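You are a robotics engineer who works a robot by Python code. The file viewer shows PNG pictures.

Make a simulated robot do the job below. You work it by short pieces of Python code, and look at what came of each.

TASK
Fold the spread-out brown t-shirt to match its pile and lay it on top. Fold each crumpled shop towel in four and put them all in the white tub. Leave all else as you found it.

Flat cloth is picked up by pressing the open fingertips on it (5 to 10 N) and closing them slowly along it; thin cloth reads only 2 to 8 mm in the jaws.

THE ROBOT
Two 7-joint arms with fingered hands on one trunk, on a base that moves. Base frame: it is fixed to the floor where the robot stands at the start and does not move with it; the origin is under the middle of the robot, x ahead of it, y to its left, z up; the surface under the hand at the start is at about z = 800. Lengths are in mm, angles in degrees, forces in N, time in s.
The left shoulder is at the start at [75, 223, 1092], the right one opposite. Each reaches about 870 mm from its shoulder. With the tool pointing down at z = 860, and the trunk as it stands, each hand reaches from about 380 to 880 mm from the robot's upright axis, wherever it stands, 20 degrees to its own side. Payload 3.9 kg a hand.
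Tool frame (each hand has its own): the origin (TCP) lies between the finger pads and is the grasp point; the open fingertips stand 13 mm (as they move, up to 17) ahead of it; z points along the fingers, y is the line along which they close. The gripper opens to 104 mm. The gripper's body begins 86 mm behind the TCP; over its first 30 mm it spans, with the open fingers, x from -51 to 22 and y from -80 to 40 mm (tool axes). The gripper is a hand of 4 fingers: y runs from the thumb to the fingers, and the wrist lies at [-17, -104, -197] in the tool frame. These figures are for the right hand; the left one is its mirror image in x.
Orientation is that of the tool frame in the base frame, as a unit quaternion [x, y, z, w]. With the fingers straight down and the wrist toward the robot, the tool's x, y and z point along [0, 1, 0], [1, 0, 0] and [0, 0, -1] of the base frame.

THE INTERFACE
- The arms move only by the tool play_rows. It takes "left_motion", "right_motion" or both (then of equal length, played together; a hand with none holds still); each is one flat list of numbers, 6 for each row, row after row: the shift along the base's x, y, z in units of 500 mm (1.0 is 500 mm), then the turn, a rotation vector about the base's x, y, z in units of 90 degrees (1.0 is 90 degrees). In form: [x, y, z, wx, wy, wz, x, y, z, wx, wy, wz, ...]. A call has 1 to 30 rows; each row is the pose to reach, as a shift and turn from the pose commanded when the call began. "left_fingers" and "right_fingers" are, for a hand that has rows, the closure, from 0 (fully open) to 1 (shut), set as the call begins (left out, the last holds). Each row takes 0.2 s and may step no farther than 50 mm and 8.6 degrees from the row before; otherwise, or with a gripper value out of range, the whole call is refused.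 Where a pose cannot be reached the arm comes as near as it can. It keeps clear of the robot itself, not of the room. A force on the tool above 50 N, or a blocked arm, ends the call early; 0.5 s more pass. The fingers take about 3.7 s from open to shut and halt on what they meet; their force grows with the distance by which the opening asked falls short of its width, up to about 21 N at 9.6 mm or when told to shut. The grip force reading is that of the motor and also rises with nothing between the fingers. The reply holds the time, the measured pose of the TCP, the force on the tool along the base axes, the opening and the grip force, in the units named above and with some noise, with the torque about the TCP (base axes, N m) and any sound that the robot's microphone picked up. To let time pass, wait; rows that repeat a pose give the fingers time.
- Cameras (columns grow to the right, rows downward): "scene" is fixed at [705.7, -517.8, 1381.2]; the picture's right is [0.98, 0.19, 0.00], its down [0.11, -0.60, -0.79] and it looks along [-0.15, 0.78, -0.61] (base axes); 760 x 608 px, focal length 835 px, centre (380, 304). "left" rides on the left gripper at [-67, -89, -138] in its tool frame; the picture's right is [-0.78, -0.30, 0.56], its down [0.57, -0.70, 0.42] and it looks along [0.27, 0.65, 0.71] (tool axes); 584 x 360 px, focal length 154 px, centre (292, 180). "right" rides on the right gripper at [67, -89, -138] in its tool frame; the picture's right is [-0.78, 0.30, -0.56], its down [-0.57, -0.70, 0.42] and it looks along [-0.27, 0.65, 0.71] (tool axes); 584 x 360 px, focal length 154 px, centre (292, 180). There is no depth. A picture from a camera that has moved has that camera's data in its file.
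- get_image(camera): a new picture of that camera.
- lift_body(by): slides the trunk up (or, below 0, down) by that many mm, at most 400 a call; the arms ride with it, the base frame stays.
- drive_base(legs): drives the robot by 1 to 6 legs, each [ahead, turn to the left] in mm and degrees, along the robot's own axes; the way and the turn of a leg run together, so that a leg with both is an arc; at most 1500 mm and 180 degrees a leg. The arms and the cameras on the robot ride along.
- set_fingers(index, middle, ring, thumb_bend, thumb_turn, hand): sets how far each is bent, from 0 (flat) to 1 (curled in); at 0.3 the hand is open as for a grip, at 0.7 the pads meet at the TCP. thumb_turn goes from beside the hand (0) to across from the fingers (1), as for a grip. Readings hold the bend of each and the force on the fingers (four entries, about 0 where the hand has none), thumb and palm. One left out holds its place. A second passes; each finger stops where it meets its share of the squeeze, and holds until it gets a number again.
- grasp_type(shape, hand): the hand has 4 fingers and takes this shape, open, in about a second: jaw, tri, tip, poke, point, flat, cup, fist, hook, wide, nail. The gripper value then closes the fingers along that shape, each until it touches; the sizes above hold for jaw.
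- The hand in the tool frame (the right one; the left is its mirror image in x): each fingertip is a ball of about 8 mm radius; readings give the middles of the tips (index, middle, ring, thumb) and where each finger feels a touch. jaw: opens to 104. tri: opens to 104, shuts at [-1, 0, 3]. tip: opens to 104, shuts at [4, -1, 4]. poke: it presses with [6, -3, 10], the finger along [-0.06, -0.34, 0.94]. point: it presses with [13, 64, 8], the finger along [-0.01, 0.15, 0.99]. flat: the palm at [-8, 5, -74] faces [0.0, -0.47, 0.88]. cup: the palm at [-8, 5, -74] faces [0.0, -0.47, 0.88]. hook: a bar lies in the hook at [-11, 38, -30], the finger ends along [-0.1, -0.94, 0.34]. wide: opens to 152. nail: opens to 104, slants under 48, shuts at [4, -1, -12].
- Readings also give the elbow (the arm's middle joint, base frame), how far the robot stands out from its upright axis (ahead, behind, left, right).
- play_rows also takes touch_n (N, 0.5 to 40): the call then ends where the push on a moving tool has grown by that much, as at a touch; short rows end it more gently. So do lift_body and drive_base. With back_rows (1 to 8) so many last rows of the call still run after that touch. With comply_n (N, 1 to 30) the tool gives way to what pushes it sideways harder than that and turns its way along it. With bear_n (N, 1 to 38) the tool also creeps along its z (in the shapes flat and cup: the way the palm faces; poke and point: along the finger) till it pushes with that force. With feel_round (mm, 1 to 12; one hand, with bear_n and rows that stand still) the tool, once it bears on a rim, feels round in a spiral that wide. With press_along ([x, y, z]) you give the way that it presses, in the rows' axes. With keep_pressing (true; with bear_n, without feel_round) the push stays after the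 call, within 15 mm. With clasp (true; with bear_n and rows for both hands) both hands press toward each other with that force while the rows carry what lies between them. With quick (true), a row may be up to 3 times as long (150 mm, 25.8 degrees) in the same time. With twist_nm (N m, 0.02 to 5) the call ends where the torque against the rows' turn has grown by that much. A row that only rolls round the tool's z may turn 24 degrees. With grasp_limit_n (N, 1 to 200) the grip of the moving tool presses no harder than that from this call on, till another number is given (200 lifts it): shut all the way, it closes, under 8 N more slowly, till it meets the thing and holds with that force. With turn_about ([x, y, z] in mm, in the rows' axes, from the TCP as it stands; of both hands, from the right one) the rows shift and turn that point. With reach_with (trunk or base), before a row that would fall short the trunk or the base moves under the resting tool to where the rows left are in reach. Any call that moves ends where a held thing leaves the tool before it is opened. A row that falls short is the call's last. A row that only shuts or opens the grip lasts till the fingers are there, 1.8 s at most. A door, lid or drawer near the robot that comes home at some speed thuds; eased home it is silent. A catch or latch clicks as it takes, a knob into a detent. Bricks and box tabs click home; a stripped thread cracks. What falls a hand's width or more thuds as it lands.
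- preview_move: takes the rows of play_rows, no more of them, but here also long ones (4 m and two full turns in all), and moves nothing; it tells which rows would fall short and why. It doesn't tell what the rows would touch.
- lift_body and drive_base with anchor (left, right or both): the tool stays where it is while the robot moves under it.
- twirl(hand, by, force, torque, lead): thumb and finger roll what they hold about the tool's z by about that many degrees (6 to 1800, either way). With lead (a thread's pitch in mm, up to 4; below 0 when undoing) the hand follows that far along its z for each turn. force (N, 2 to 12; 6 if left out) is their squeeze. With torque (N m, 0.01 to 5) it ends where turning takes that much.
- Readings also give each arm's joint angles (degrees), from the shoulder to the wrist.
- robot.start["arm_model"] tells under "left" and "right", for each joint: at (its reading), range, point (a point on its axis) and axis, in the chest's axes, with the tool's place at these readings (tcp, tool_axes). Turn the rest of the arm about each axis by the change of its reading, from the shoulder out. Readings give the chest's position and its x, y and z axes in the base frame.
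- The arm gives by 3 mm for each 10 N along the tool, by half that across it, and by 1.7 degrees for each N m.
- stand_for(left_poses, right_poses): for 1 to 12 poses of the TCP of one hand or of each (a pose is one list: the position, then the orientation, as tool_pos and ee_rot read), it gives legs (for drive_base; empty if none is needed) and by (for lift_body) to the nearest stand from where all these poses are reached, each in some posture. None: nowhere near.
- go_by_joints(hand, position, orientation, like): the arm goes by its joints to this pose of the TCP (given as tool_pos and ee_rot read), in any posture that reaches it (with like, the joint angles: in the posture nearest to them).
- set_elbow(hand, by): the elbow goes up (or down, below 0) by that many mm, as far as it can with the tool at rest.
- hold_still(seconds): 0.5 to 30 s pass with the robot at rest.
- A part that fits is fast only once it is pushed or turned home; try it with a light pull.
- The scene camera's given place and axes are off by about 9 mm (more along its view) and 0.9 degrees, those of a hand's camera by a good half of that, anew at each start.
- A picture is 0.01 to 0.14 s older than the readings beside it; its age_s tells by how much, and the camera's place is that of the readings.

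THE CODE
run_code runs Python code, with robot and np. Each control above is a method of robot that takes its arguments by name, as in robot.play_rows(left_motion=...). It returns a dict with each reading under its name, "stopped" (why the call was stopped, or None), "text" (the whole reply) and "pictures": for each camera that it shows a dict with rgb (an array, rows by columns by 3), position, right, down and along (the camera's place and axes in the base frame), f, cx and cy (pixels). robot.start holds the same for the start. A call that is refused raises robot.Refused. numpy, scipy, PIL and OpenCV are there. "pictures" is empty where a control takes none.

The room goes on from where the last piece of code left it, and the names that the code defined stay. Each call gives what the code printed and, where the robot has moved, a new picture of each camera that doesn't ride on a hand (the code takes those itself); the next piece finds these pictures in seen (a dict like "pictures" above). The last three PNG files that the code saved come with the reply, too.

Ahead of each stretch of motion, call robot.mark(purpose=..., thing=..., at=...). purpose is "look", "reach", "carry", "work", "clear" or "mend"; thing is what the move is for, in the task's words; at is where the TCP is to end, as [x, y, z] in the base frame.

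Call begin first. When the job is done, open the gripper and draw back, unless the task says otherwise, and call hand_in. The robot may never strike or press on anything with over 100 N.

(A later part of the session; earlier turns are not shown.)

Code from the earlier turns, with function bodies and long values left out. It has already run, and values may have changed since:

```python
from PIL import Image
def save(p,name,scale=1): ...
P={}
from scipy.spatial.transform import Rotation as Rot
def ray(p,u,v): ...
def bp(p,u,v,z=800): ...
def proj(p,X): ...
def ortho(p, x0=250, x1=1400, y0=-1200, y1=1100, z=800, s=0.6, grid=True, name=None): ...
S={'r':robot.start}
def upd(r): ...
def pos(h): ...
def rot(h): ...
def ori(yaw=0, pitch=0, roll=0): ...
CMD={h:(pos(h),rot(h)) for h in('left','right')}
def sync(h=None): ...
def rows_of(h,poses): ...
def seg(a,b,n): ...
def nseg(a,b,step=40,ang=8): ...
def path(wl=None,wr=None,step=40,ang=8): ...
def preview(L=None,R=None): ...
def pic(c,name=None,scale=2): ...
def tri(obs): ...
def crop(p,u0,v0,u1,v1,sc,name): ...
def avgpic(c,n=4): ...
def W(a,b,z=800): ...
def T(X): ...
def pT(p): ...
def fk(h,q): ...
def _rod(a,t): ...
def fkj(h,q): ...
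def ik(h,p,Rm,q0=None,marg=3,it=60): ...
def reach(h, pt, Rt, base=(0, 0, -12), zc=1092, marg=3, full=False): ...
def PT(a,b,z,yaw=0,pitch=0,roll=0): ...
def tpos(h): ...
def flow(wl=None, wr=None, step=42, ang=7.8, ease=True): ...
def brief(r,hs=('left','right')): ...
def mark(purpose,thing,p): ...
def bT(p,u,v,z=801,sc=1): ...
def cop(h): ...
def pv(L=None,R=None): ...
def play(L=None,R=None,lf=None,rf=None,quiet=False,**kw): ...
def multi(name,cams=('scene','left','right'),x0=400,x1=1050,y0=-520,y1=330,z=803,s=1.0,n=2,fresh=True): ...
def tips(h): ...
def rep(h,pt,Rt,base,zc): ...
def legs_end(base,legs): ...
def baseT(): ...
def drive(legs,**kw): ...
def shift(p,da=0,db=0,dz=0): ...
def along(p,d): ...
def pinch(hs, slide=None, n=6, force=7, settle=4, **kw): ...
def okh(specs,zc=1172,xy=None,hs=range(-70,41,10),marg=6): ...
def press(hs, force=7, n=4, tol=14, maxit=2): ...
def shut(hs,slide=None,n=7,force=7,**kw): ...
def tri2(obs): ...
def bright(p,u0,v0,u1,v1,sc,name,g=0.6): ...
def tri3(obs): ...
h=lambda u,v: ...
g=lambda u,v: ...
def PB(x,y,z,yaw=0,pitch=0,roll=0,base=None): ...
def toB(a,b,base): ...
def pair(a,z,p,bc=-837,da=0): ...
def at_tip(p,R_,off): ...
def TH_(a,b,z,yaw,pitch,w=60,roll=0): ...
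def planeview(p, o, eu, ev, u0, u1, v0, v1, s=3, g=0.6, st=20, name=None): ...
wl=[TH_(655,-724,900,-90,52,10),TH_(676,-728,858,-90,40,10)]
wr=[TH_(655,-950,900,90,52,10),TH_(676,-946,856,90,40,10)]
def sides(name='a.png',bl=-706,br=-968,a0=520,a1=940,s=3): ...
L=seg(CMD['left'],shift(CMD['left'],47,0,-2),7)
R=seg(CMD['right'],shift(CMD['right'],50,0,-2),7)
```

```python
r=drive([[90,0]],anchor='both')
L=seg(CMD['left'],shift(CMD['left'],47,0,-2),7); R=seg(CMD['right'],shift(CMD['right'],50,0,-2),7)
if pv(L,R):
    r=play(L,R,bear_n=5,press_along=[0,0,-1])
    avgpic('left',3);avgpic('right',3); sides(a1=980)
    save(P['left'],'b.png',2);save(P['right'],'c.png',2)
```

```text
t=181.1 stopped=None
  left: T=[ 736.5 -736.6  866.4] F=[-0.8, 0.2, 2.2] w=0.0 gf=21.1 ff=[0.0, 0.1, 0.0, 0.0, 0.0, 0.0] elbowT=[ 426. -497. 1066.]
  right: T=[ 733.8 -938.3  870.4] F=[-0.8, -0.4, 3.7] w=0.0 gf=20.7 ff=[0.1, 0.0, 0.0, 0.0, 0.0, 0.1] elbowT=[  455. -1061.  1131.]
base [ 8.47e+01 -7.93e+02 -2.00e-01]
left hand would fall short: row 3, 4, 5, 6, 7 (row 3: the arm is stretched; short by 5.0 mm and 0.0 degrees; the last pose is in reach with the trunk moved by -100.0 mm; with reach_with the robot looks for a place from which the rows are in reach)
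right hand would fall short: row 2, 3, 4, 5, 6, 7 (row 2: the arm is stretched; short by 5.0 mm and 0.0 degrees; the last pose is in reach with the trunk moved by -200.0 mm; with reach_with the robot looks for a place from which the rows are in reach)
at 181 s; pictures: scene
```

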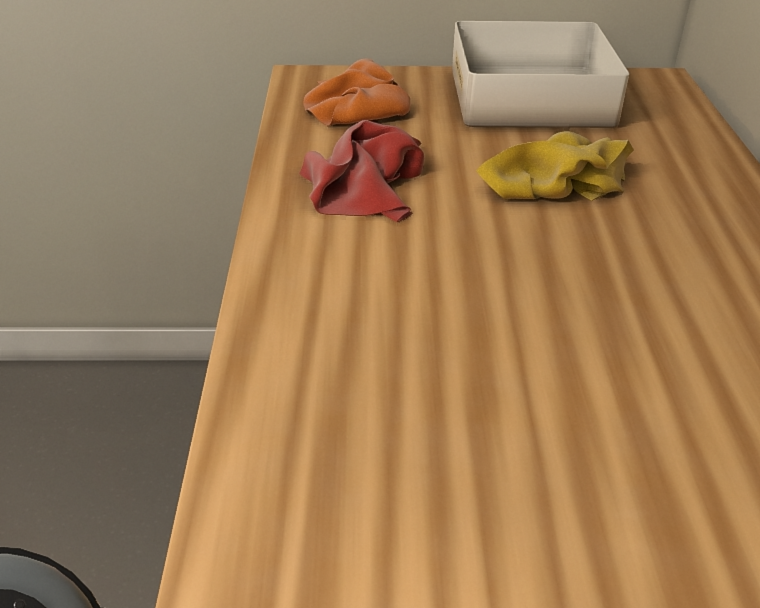

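```python
print(S['r']['text'])
```

```text
clock: 181.1
left_tool_pos: [873.6, -567.4, 866.4]
left_ee_rot: [0.936, 0.1, 0.039, 0.336]
left_ft_force: [-0.8, 0.2, 2.2]
left_wrist_torque: [-0.11, 0.02, -0.02]
left_gripper_width: 0.0
left_grip_force: 21.1
left_shape: jaw
left_bend: [0.7, 0.71, 0.72, 0.69, 1.0]
left_finger forces: [0.0, 0.1, 0.0, 0.0, 0.0, 0.0]
left_fingertips: [[-7.3, 3.7, 3.9], [10.2, 3.7, 4.2], [28.6, 0.4, -0.4], [1.5, -12.1, 3.7]]
left_joint angles: [61.9, 30.4, -88.4, 30.0, 1.9, 74.8, 61.6]
left_elbow: [520.0, -398.0, 1066.0]
right_tool_pos: [912.8, -765.2, 870.4]
right_ee_rot: [-0.097, 0.938, 0.331, -0.033]
right_ft_force: [-0.8, -0.4, 3.7]
right_wrist_torque: [-0.14, 0.01, 0.11]
right_gripper_width: 0.0
right_grip_force: 20.7
right_shape: jaw
right_bend: [0.7, 0.7, 0.72, 0.69, 1.0]
right_finger forces: [0.1, 0.0, 0.0, 0.0, 0.0, 0.1]
right_fingertips: [[6.7, 4.1, 4.2], [-10.4, 4.4, 5.9], [-28.2, 0.1, -0.2], [-1.4, -13.3, 4.3]]
right_joint angles: [70.5, 22.7, 3.9, 1.8, 89.3, -96.3, -107.3]
right_elbow: [665.1, -942.9, 1131.0]
trunk travel left (down, up): [-627.0, 313.0]
robot x, y, heading: [247.7, -758.1, 11.8]
stands out: [720.0, 240.0, 360.0, 390.0]
chest position: [245.9, -758.9, 1173.6]
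chest axes: [[0.9779, 0.2089, 0.0008], [-0.2089, 0.9779, 0.0], [-0.0007, -0.0002, 1.0]]
cut short: leg 1
at 181 s; pictures: none, as the robot has not moved
```

```python
sync()
r=play([shift(CMD['left'],-3)]*3,[shift(CMD['right'],-5)]*3,bear_n=5.5,press_along=[0,0,-1])
r=drive([[55,0]])
avgpic('left',3);avgpic('right',3); sides(a1=980)
save(P['left'],'b.png',2);save(P['right'],'c.png',2)
```

```text
t=181.8 stopped=None
  left: T=[ 734.4 -736.1  866.1] F=[0.7, 0.4, 2.6] w=0.0 gf=20.9 ff=[0.1, 0.0, 0.0, 0.0, 0.0, 0.1] elbowT=[ 424. -491. 1068.]
  right: T=[ 733.5 -938.   870.1] F=[-0.5, -0.6, 3.9] w=0.0 gf=21.3 ff=[0.0, 0.0, 0.0, 0.0, 0.1, 0.0] elbowT=[  455. -1060.  1132.]
t=183.4 stopped=None
  left: T=[ 789.1 -737.6  866.2] F=[0.2, 0.3, 1.7] w=0.0 gf=20.7 ff=[0.0, 0.1, 0.0, 0.0, 0.0, 0.0] elbowT=[ 481. -492. 1067.]
  right: T=[ 788.4 -939.5  870.9] F=[0.2, -0.2, 3.6] w=0.0 gf=20.4 ff=[0.0, 0.0, 0.1, 0.0, 0.1, 0.1] elbowT=[  510. -1061.  1132.]
base [ 1.387e+02 -7.931e+02  2.000e-01]
at 184 s; pictures: scene, a.png, b.png, c.png
```

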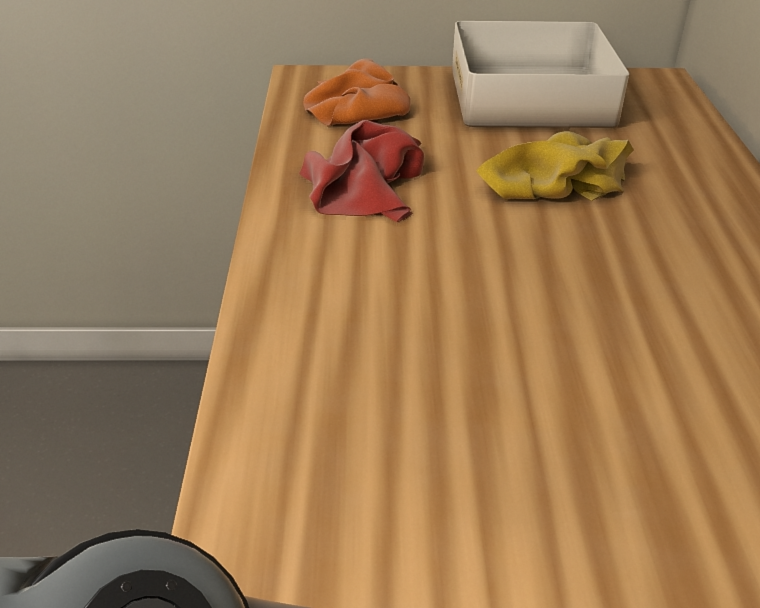

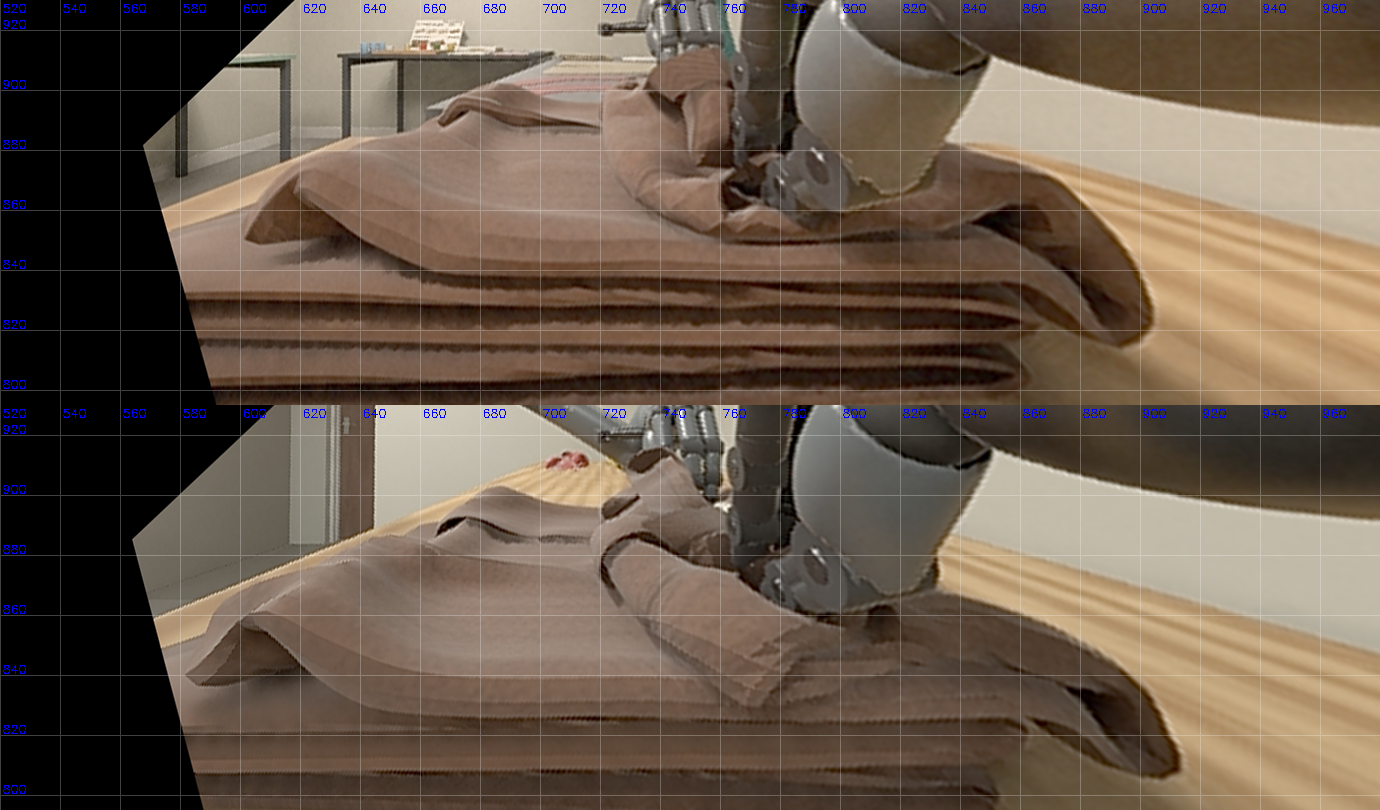

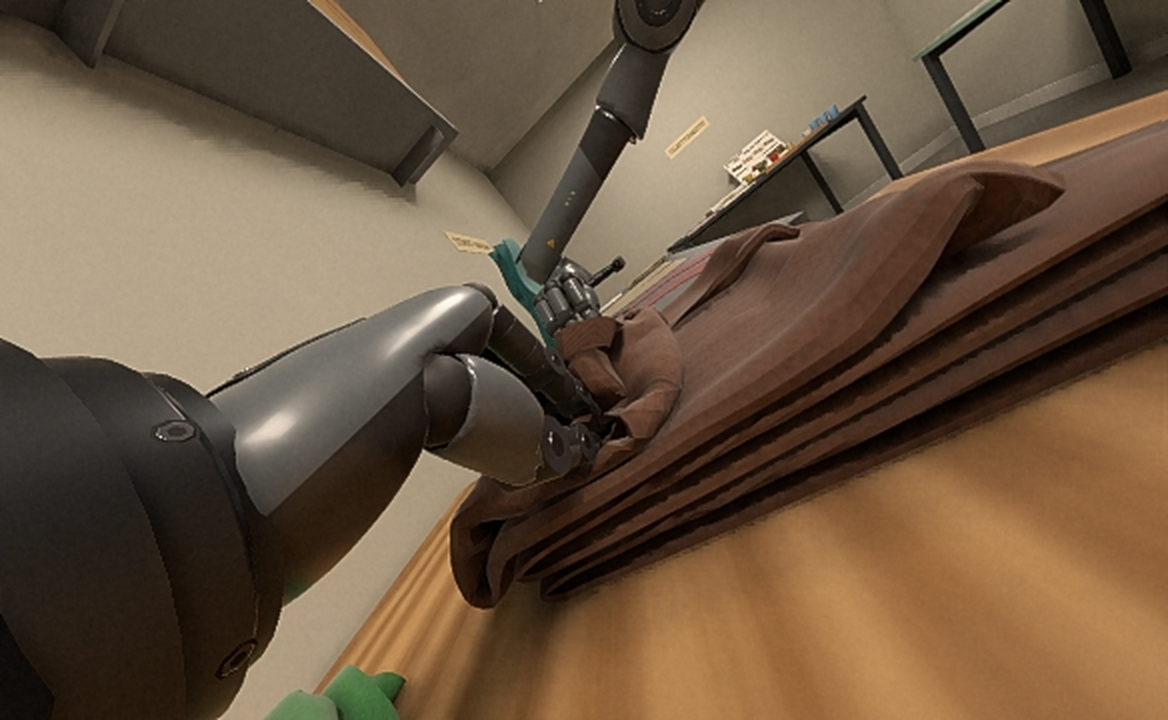

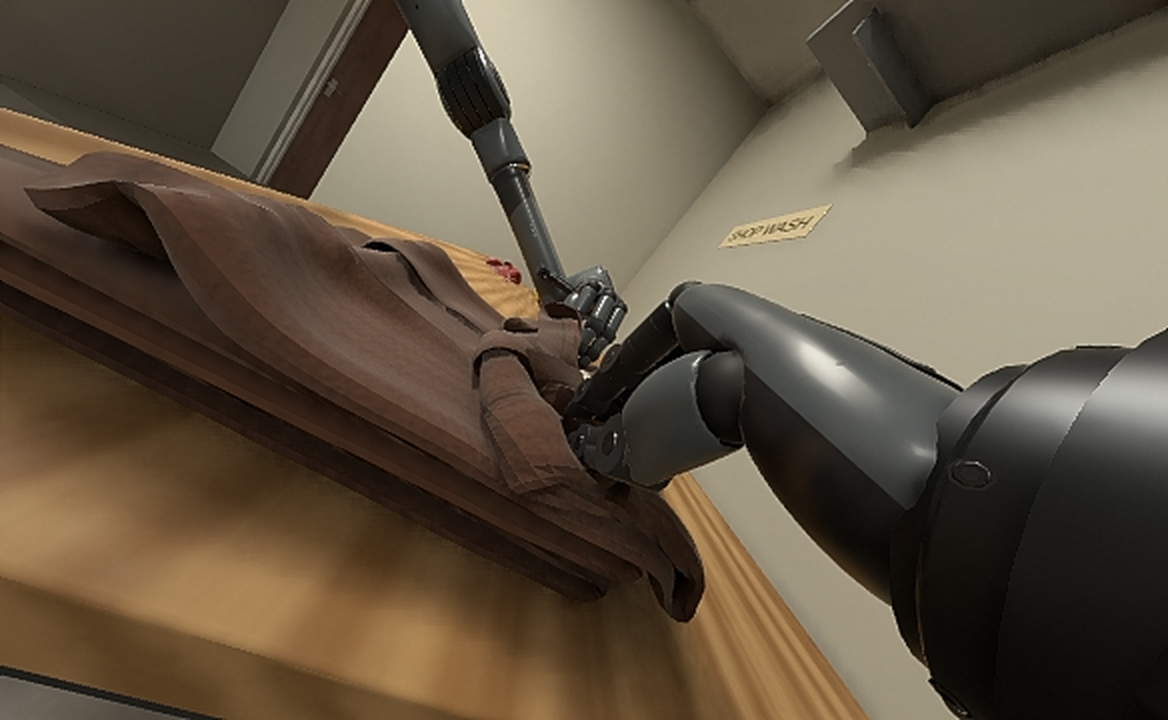

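```python
sync()
wl=[PT(775,-730,895,-88,42),PT(735,-716,905,-85,48)]
wr=[PT(772,-945,897,88,42),PT(735,-958,905,85,48)]
L,R=flow(wl,wr,step=16)
if pv(L,R):
    r=play(L,R)
    avgpic('left',3);avgpic('right',3); sides(a1=980)
    save(P['left'],'b.png',2);save(P['right'],'c.png',2)
```

```text
every row is in reach
t=190.2 stopped=None
  left: T=[ 736.6 -716.1  903.7] F=[0.1, 0.2, -0.1] w=0.0 gf=21.0 ff=[0.0, 0.0, 0.0, 0.0, 0.0, 0.1] elbowT=[ 426. -390. 1076.]
  right: T=[ 737.4 -957.8  903.5] F=[-0.2, -0.5, 1.7] w=0.0 gf=21.0 ff=[0.0, 0.1, 0.0, 0.1, 0.1, 0.0] elbowT=[  519. -1007.  1167.]
at 190 s; pictures: scene, a.png, b.png, c.png
```

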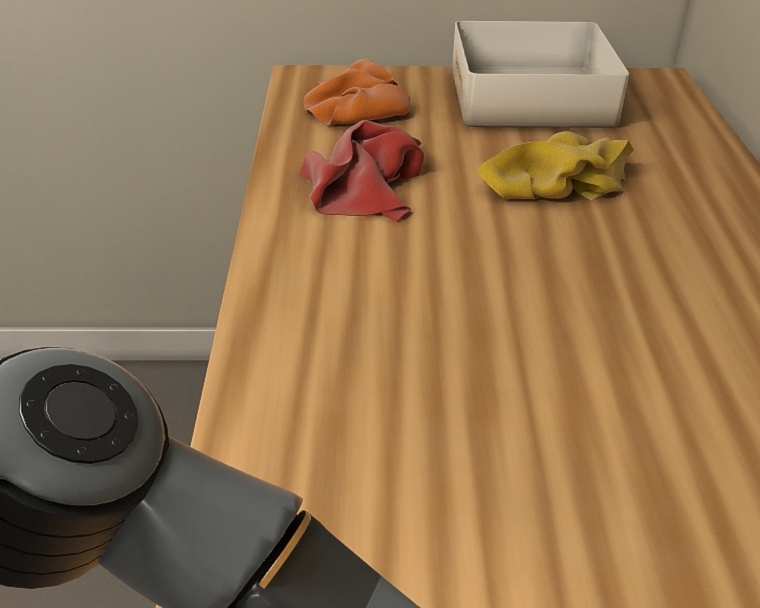

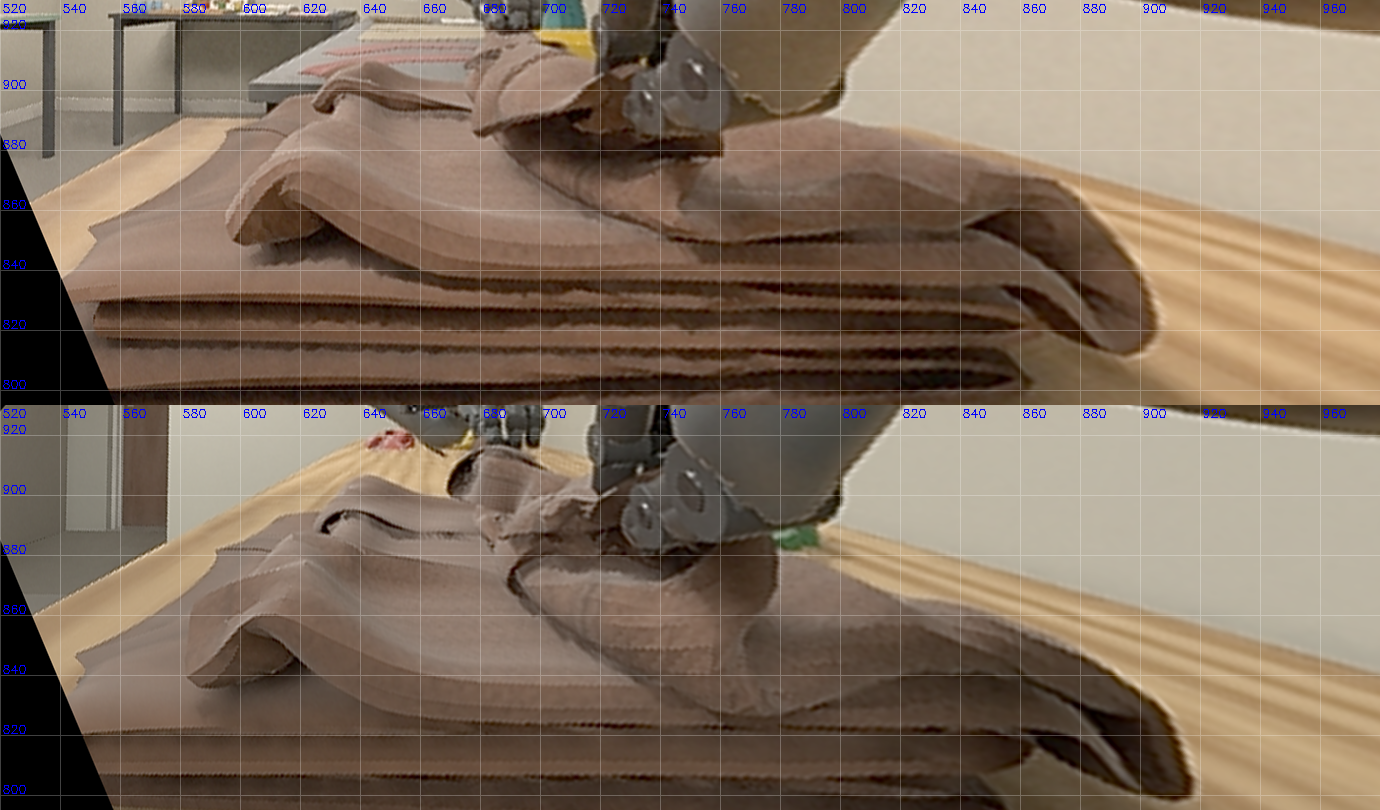

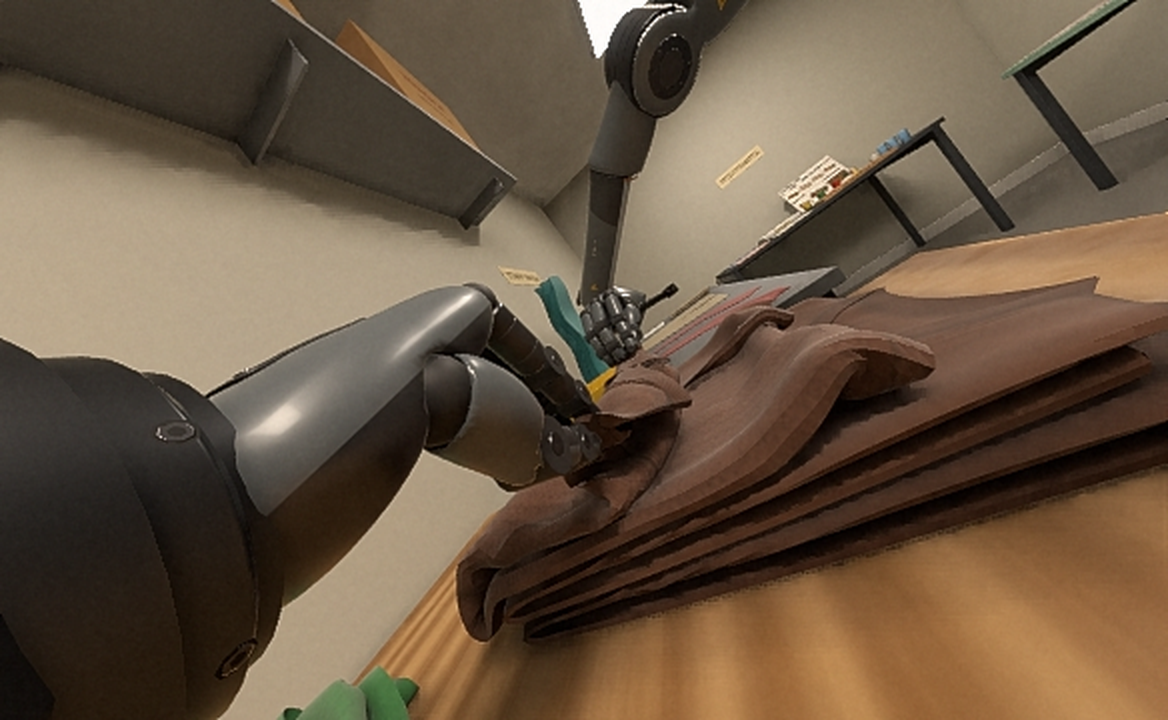

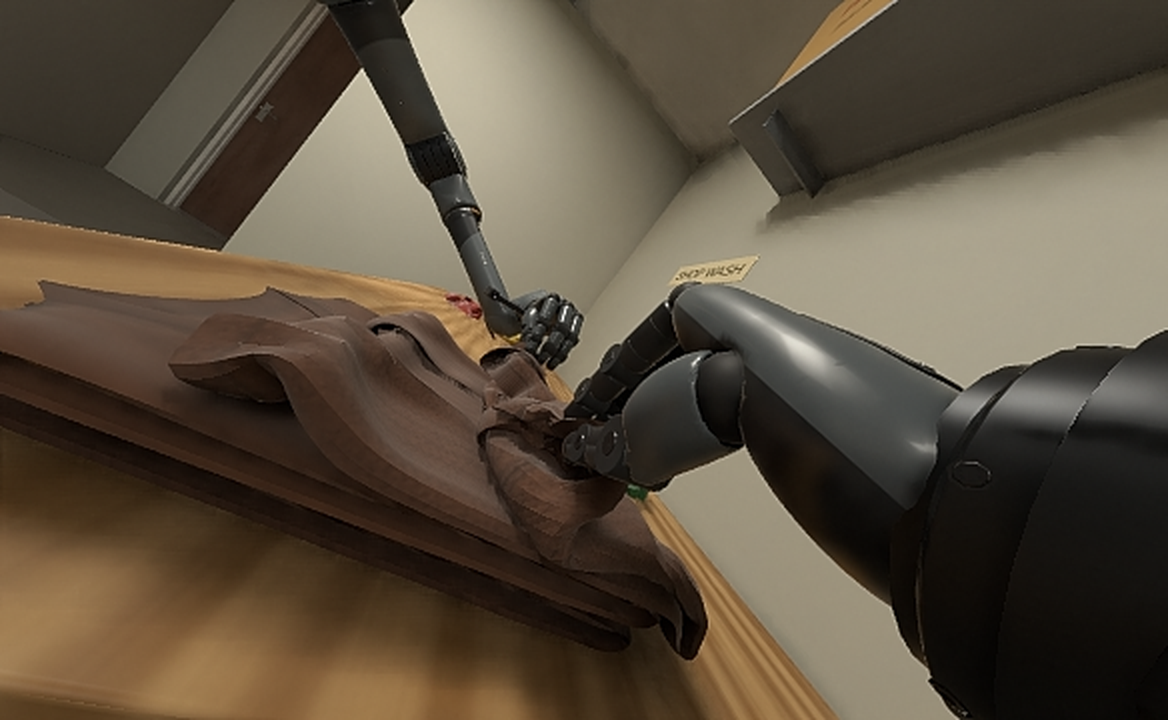

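```python
sync()
L=seg(CMD['left'],PT(733,-712,903,-85,48),4); R=seg(CMD['right'],PT(733,-962,903,85,48),4)
play(L,R,lf=0.62,rf=0.62,quiet=True)
wl=[PT(720,-665,915,-78,44),PT(650,-680,950,-40,20),PT(598,-718,925,0,0)]
wr=[PT(720,-1008,915,78,44),PT(650,-995,950,40,20),PT(590,-952,925,0,0)]
L,R=flow(wl,wr,step=35)
if pv(L,R):
    r=play(L,R)
    multi('a.png',cams=('left','right'),x0=500,x1=900,y0=-1020,y1=-650,s=1.7,z=850,n=3)
    bright(P['left'],250,20,584,300,3.6,'b.png');bright(P['right'],0,20,334,300,3.6,'c.png')
```

```text
right hand would fall short: row 2, 7, 8, 9, 10, 11, 12, 13, 14, 15 (row 2: joint 3, 6 at its end (1 is at the shoulder); short by 34.0 mm and 4.0 degrees; another posture of the arm reaches the last pose; with reach_with the robot looks for a place from which the rows are in reach)
at 191 s; pictures: scene
```

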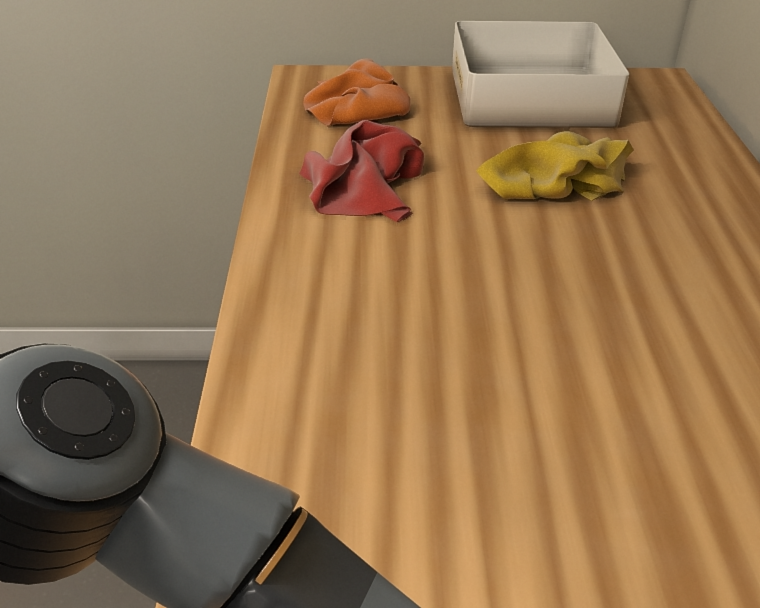

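```python
r=S['r']; brief(r); print(r['left_joint angles'],r['right_joint angles'],tips('left'),tips('right'))
save(avgpic('left',2),'b.png',2);save(avgpic('right',2),'c.png',2)
```

```text
t=191.1 stopped=None
  left: T=[ 734.5 -713.7  903.5] F=[0.0, 0.0, 0.0] w=35.5 gf=0.1 ff=[0.1, 0.1, 0.0, 0.1, 0.0, 0.0] elbowT=[ 424. -389. 1077.]
  right: T=[ 736.7 -958.   903. ] F=[-0.1, -0.5, 1.5] w=35.9 gf=0.1 ff=[0.0, 0.0, 0.0, 0.0, 0.0, 0.0] elbowT=[  519. -1008.  1167.]
[50.6, 52.8, -76.2, 68.4, 1.9, 60.0, 59.0] [89.9, 11.7, 146.3, 50.1, -49.2, -115.4, -126.9] [[ 727. -735.  921.]
 [ 747. -733.  921.]
 [ 767. -728.  921.]
 [ 733. -697.  879.]] [[ 729. -934.  921.]
 [ 750. -938.  920.]
 [ 770. -943.  923.]
 [ 735. -976.  879.]]
at 192 s; pictures: b.png, c.png
```

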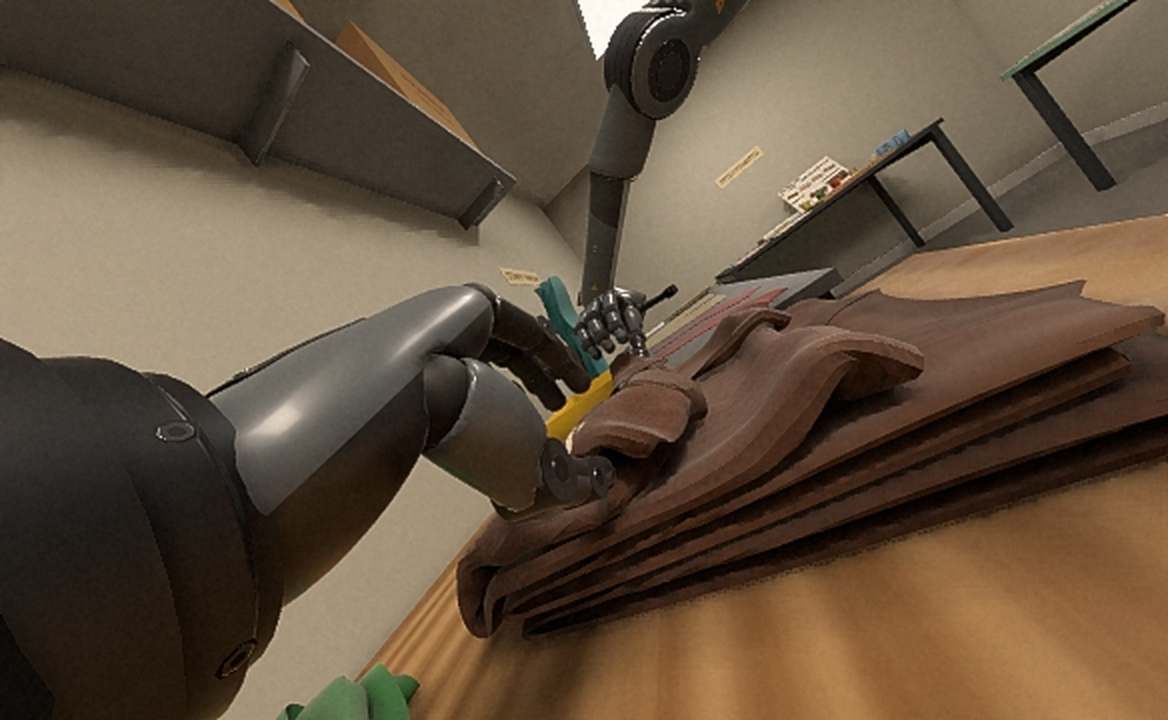

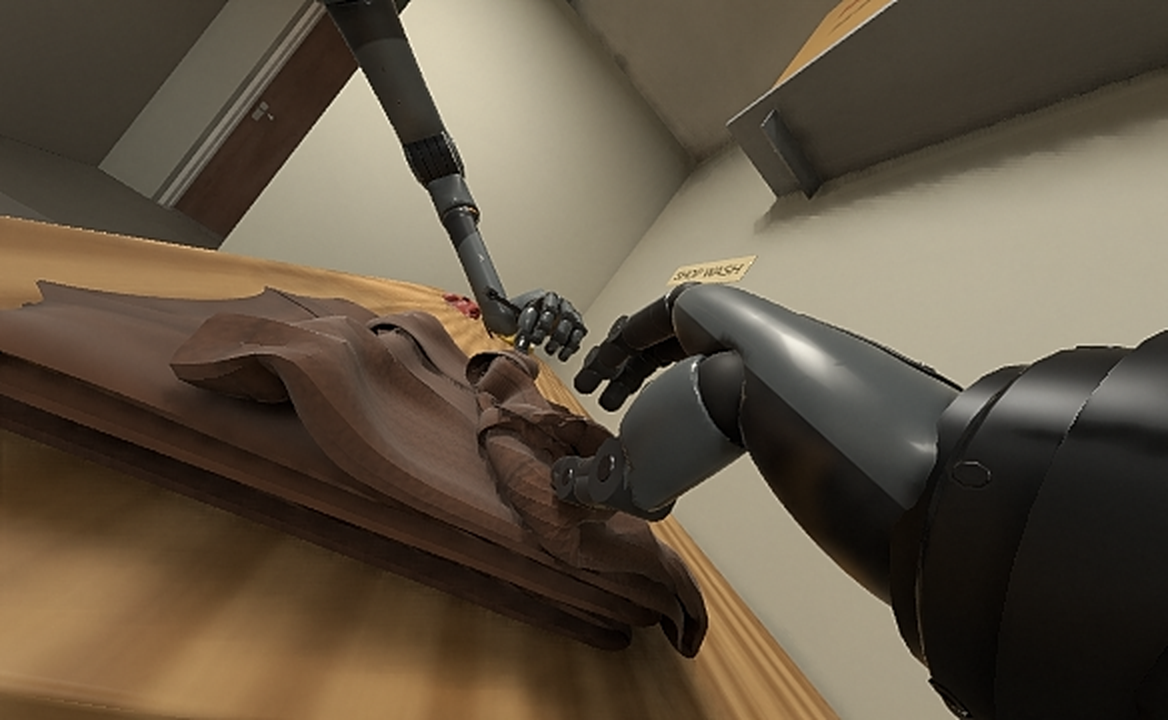

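```python
sync()
wl=[PT(720,-665,915,-78,44),PT(650,-680,950,-40,20),PT(598,-718,925,0,0)]
wr=[PT(735,-968,935,80,46),PT(728,-972,970,72,46),PT(720,-975,1000,65,46)]
L,R=flow(wl,wr,step=35)
if pv(L,R):
    r=play(L,R); print(r['right_joint angles'])
    g=PT(590,-952,990,0,0)
    r=upd(robot.go_by_joints(hand='right',position=[float(x) for x in g[0]],orientation=[float(x) for x in g[1].as_quat()],like=[25,55,-20,125,50,-95,45])); sync(); brief(r); print(r['right_joint angles'])
    multi('a.png',cams=('left','right'),x0=500,x1=900,y0=-1020,y1=-650,s=1.7,z=850,n=2)
    bright(P['left'],250,20,584,300,3.6,'b.png');bright(P['right'],0,60,334,340,3.6,'c.png')
```

```text
every row is in reach
t=195.2 stopped=None
  left: T=[ 597.6 -718.2  925.4] F=[-0.2, 0.1, 0.3] w=39.9 gf=0.1 ff=[0.0, 0.1, 0.0, 0.0, 0.1, 0.0] elbowT=[ 430. -364. 1189.]
  right: T=[ 720.  -975.4 1000.2] F=[0.1, -0.1, 1.2] w=39.7 gf=0.0 ff=[0.0, 0.1, 0.1, 0.1, 0.1, 0.0] elbowT=[ 502. -951. 1278.]
[113.5, 7.8, 146.9, 87.6, -49.2, -113.3, -128.9]
Traceback (most recent call last):
  File "code80", line 9, in <module>
    r=upd(robot.go_by_joints(hand='right',position=[float(x) for x in g[0]],orientation=[float(x) for x in g[1].as_quat()],like=[25,55,-20,125,50,-95,45])); sync(); brief(r); print(r['right_joint angles'])
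          ~~~~~~~~~~~~~~~~~~^^^^^^^^^^^^^^^^^^^^^^^^^^^^^^^^^^^^^^^^^^^^^^^^^^^^^^^^^^^^^^^^^^^^^^^^^^^^^^^^^^^^^^^^^^^^^^^^^^^^^^^^^^^^^^^^^^^^^^^^^^^^^^
Refused: it found no way there; nothing moved
at 195 s; pictures: scene
```

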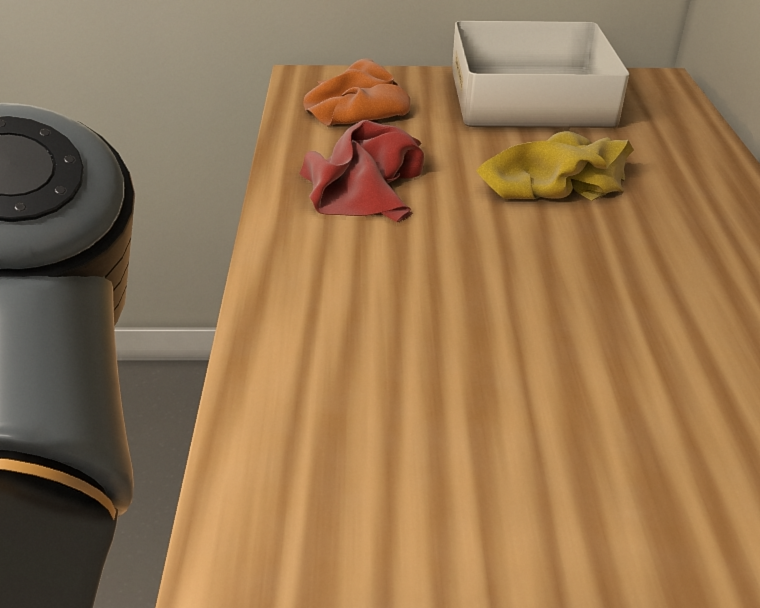

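```python
r=S['r']; q0=np.array(r['right_joint angles']); bt=baseT(); zc=r['chest position'][2]
B=Rot.from_euler('z',bt[2],degrees=True); c0=np.array([bt[0],bt[1],zc])
def fkT(h,q):
    x,R_,pts,_=fkj(h,q); return B.apply(x)+c0,B.apply(pts)+c0
cands=[]
for a in(640,720,800):
  for b in(-980,-1060):
    for z in(1000,1080):
      for yaw,pt in((0,10),(30,30),(60,45),(0,50)):
        for seed in([30,45,-10,100,45,-80,30],[50,30,20,80,30,-70,-20]):
          p=B.inv().apply(np.array([a,b,z])-c0); q,e,_=ik('right',p,(B.inv()*ori(yaw,pt)).as_matrix(),seed,5)
          if e>1: continue
          xs=np.array([fkT('right',q0+(q-q0)*t)[0] for t in np.linspace(0,1,12)])
          d=xs[-1]-xs[0]; tt=np.clip((xs-xs[0])@d/(d@d+1e-9),0,1); dev=np.linalg.norm(xs-xs[0]-tt[:,None]*d,axis=1).max()
          cands.append((dev+max(0,min(z,1000)-40-xs[:,2].min())*5,a,b,z,yaw,pt,np.round(q),xs[:,2].min(),xs[:,1].max()))
cands.sort(key=lambda c:c[0])
for c in cands[:8]: print(c)
```

```text
(np.float64(254.0484587099017), 800, -1060, 1080, 60, 45, array([ 40.,  21.,  31.,  86.,  80., -92., -49.]), np.float64(993.923285394821), np.float64(-972.3046434803736))
(np.float64(263.9437866458584), 800, -1060, 1000, 60, 45, array([ 34.,  19.,  29.,  83.,  81., -89., -59.]), np.float64(989.3987989906038), np.float64(-972.3046434803736))
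(np.float64(272.8612173770923), 720, -1060, 1080, 60, 45, array([ 29.,  16.,  35., 107.,  82., -98., -41.]), np.float64(975.8562597252717), np.float64(-972.3046434803736))
(np.float64(278.77202282098995), 720, -1060, 1000, 60, 45, array([ 22.,  13.,  33., 103.,  83., -94., -52.]), np.float64(964.2155324697067), np.float64(-972.3046434803736))
(np.float64(287.0279129988066), 800, -1060, 1080, 0, 10, array([ 42.,  15.,   5., 103.,  10., -98.,   9.]), np.float64(986.3868839527564), np.float64(-972.3046434803736))
(np.float64(287.9328541283496), 720, -1060, 1080, 0, 10, array([  34.,   14.,    6.,  121.,   10., -107.,    9.]), np.float64(975.8542975001001), np.float64(-972.3046434803736))
(np.float64(297.5757315185611), 640, -1060, 1080, 60, 45, array([  21.,   10.,   41.,  123.,   87., -104.,  -35.]), np.float64(957.0474425790385), np.float64(-972.3046434803736))
(np.float64(309.3455260546123), 800, -1060, 1000, 0, 10, array([ 32.,  10.,   5., 104.,   6., -89.,   6.]), np.float64(969.978187529596), np.float64(-972.3046434803736))
at 195 s; pictures: none, as the robot has not moved
```

```python
mark('mend','brown t-shirt',PT(590,-952,925))
done=False
for c in [cands[4],cands[5],cands[0],cands[1]]:
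    g=PT(c[1],c[2],c[3],c[4],c[5])
    try:
        r=upd(robot.go_by_joints(hand='right',position=[float(x) for x in g[0]],orientation=[float(x) for x in g[1].as_quat()],like=[float(x) for x in c[6]])); sync(); brief(r); print(r['right_joint angles']); done=True; break
    except robot.Refused as e: print(c[1:6],e)
if not done:
    for g in (PT(800,-1040,1040,0,45),PT(760,-1040,1020,0,45),PT(820,-1060,1040,-20,50),PT(760,-1000,1020,20,46)):
        L,R=flow(None,[g]); pv(None,R)
```

```text
t=201.0 stopped=None
  left: T=[ 597.7 -718.5  925.6] F=[0.0, 0.0, 0.2] w=39.9 gf=0.0 ff=[0.0, 0.0, 0.0, 0.0, 0.1, 0.0] elbowT=[ 430. -364. 1189.]
  right: T=[  800.  -1060.5  1079.3] F=[0.4, 0.5, -0.1] w=39.7 gf=0.0 ff=[0.1, 0.0, 0.0, 0.0, 0.1, 0.0] elbowT=[  389. -1242.  1108.]
[43.9, 62.6, -26.7, 109.8, 47.0, -76.4, 44.0]
at 201 s; pictures: scene
```

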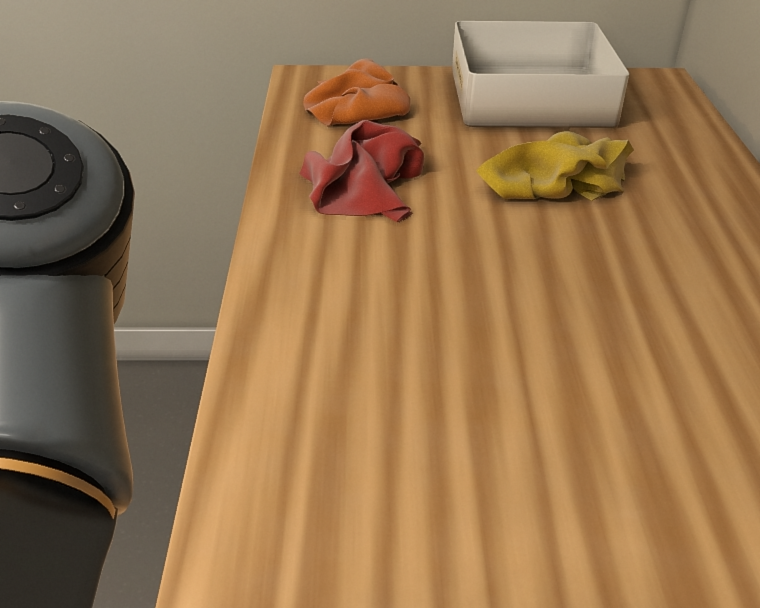

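```python
_,R=flow(None,[PT(590,-952,925,0,0)],step=42)
if pv(None,R):
    r=play(None,R)
    multi('a.png',cams=('left','right'),x0=500,x1=900,y0=-1020,y1=-650,s=1.7,z=850,n=2)
    bright(P['left'],250,20,584,300,3.6,'b.png');bright(P['right'],0,20,334,300,3.6,'c.png')
```

```text
every row is in reach
t=203.1 stopped=None
  right: T=[ 589.9 -950.8  926.2] F=[-0.1, 0.3, -0.2] w=39.7 gf=0.1 ff=[0.0, 0.0, 0.0, 0.0, 0.0, 0.1] elbowT=[  291. -1227.   990.]
at 203 s; pictures: scene, a.png, b.png, c.png
```

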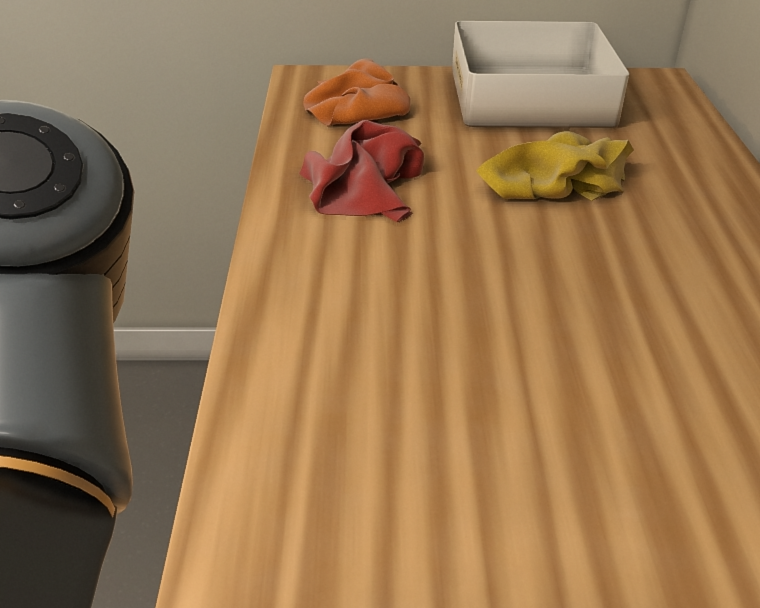

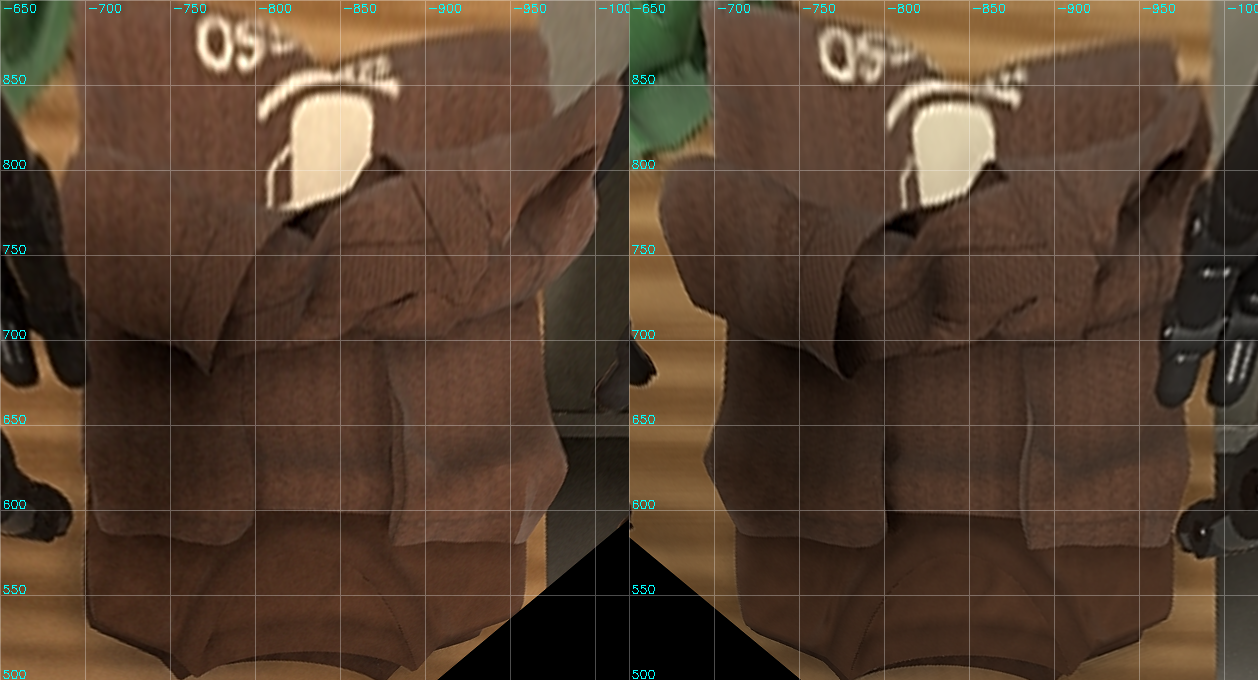

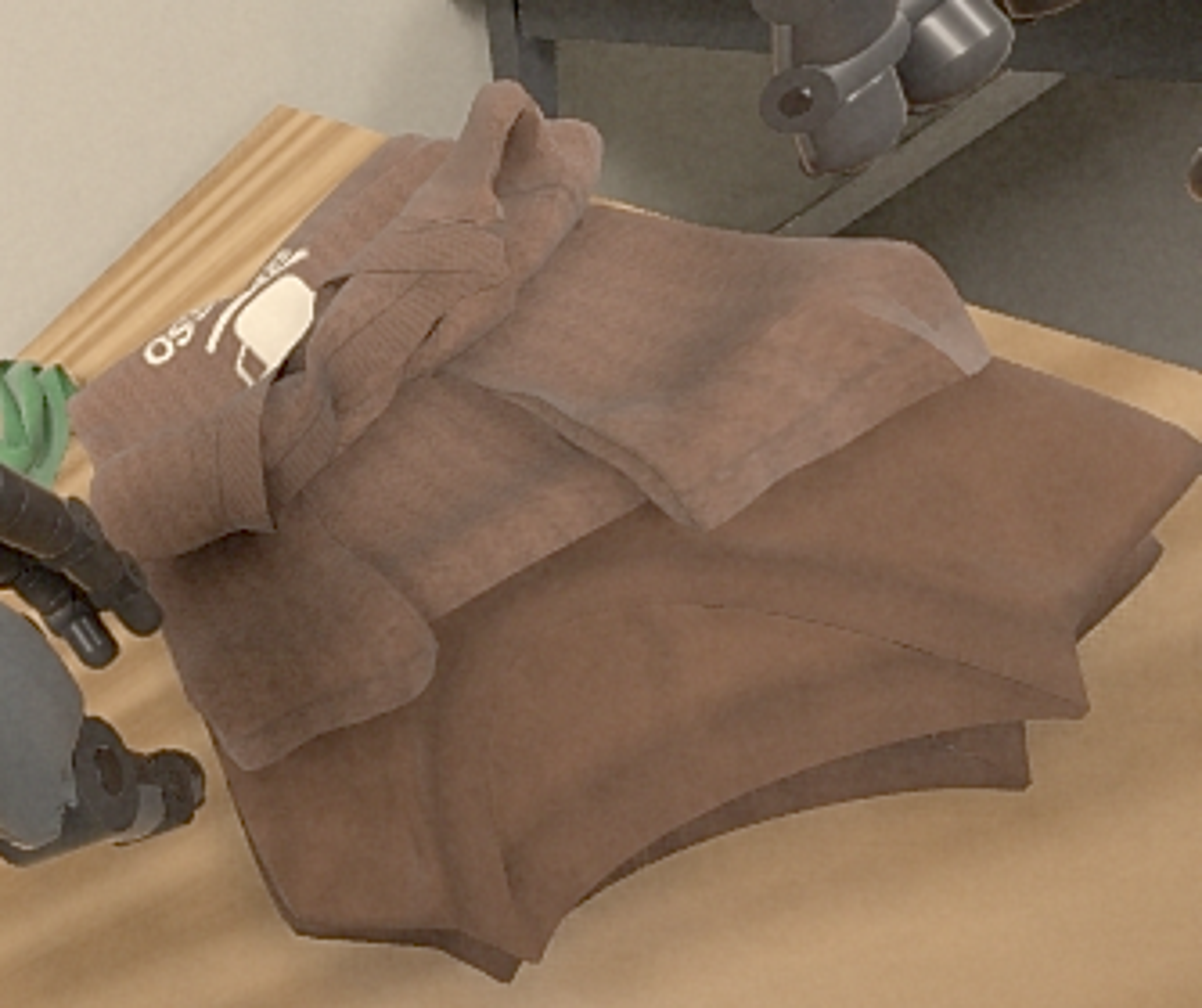

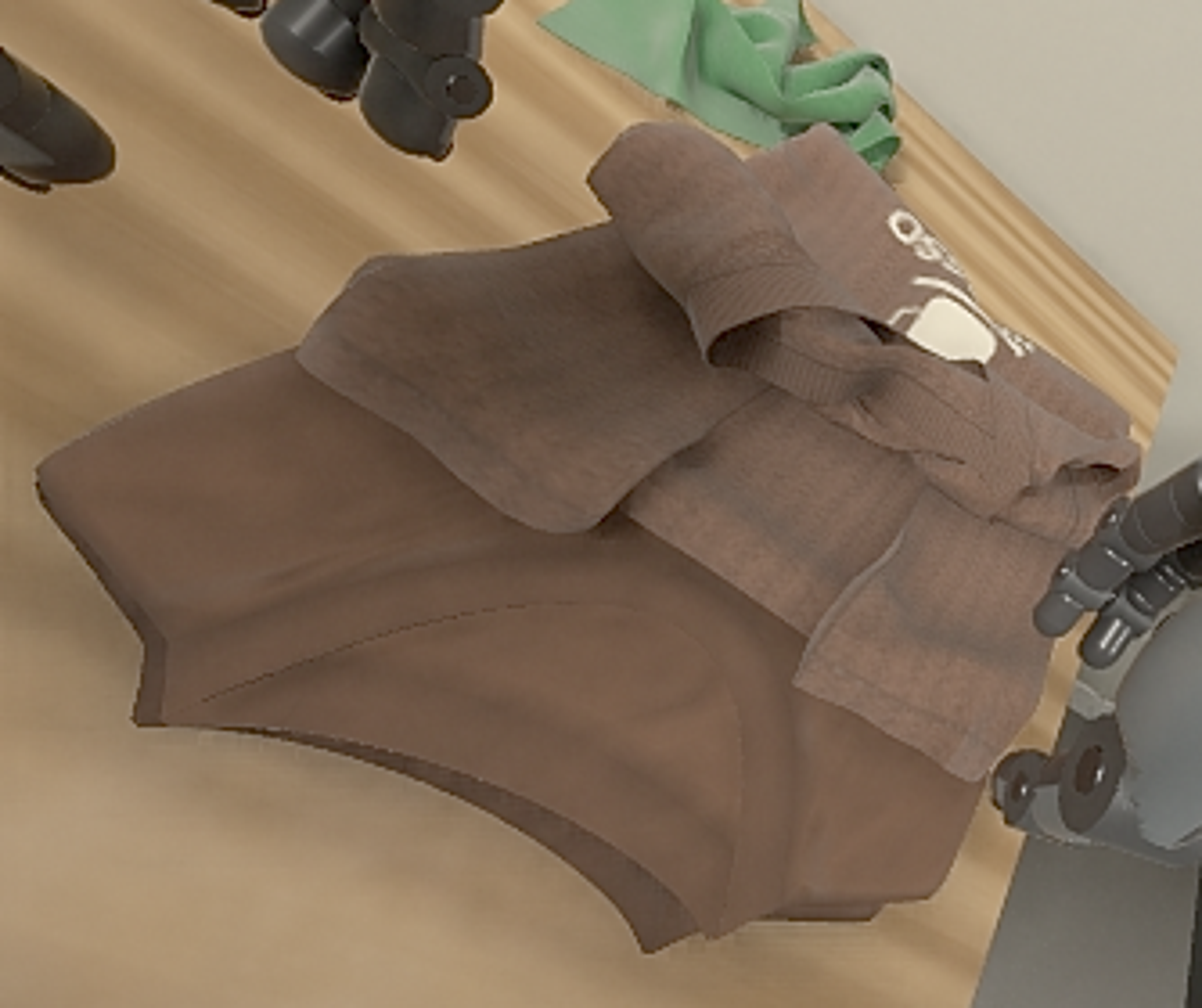

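```python
wl=[TH_(566,-722,880,0,25,40),TH_(566,-722,845,0,30,40),TH_(596,-722,845,0,30,40)]
wr=[TH_(562,-948,880,0,25,40),TH_(562,-948,843,0,30,40),TH_(592,-948,843,0,30,40)]
L,R=flow(wl,wr,step=14,ang=7)
if pv(L,R):
    r=play(L,R); print(tips('left'),tips('right'))
    bright(avgpic('left',2),230,130,450,300,5,'b.png');bright(avgpic('right',2),134,130,354,300,5,'c.png')
```

```text
every row is in reach
t=205.5 stopped=None
  left: T=[ 618.7 -721.8  860.5] F=[0.0, -0.1, 0.6] w=39.9 gf=0.0 ff=[0.1, 0.1, 0.1, 0.0, 0.2, 0.0] elbowT=[ 434. -385. 1109.]
  right: T=[ 614.4 -946.9  861.9] F=[-2.8, 0.2, 5.5] w=38.6 gf=0.0 ff=[0.0, 0.1, 0.1, 0.1, 5.6, 0.1] elbowT=[  160. -1177.   937.]
[[ 644. -731.  871.]
 [ 643. -711.  871.]
 [ 643. -689.  873.]
 [ 595. -722.  844.]] [[ 640. -938.  872.]
 [ 641. -957.  873.]
 [ 639. -979.  876.]
 [ 592. -947.  845.]]
at 205 s; pictures: scene, b.png, c.png
```

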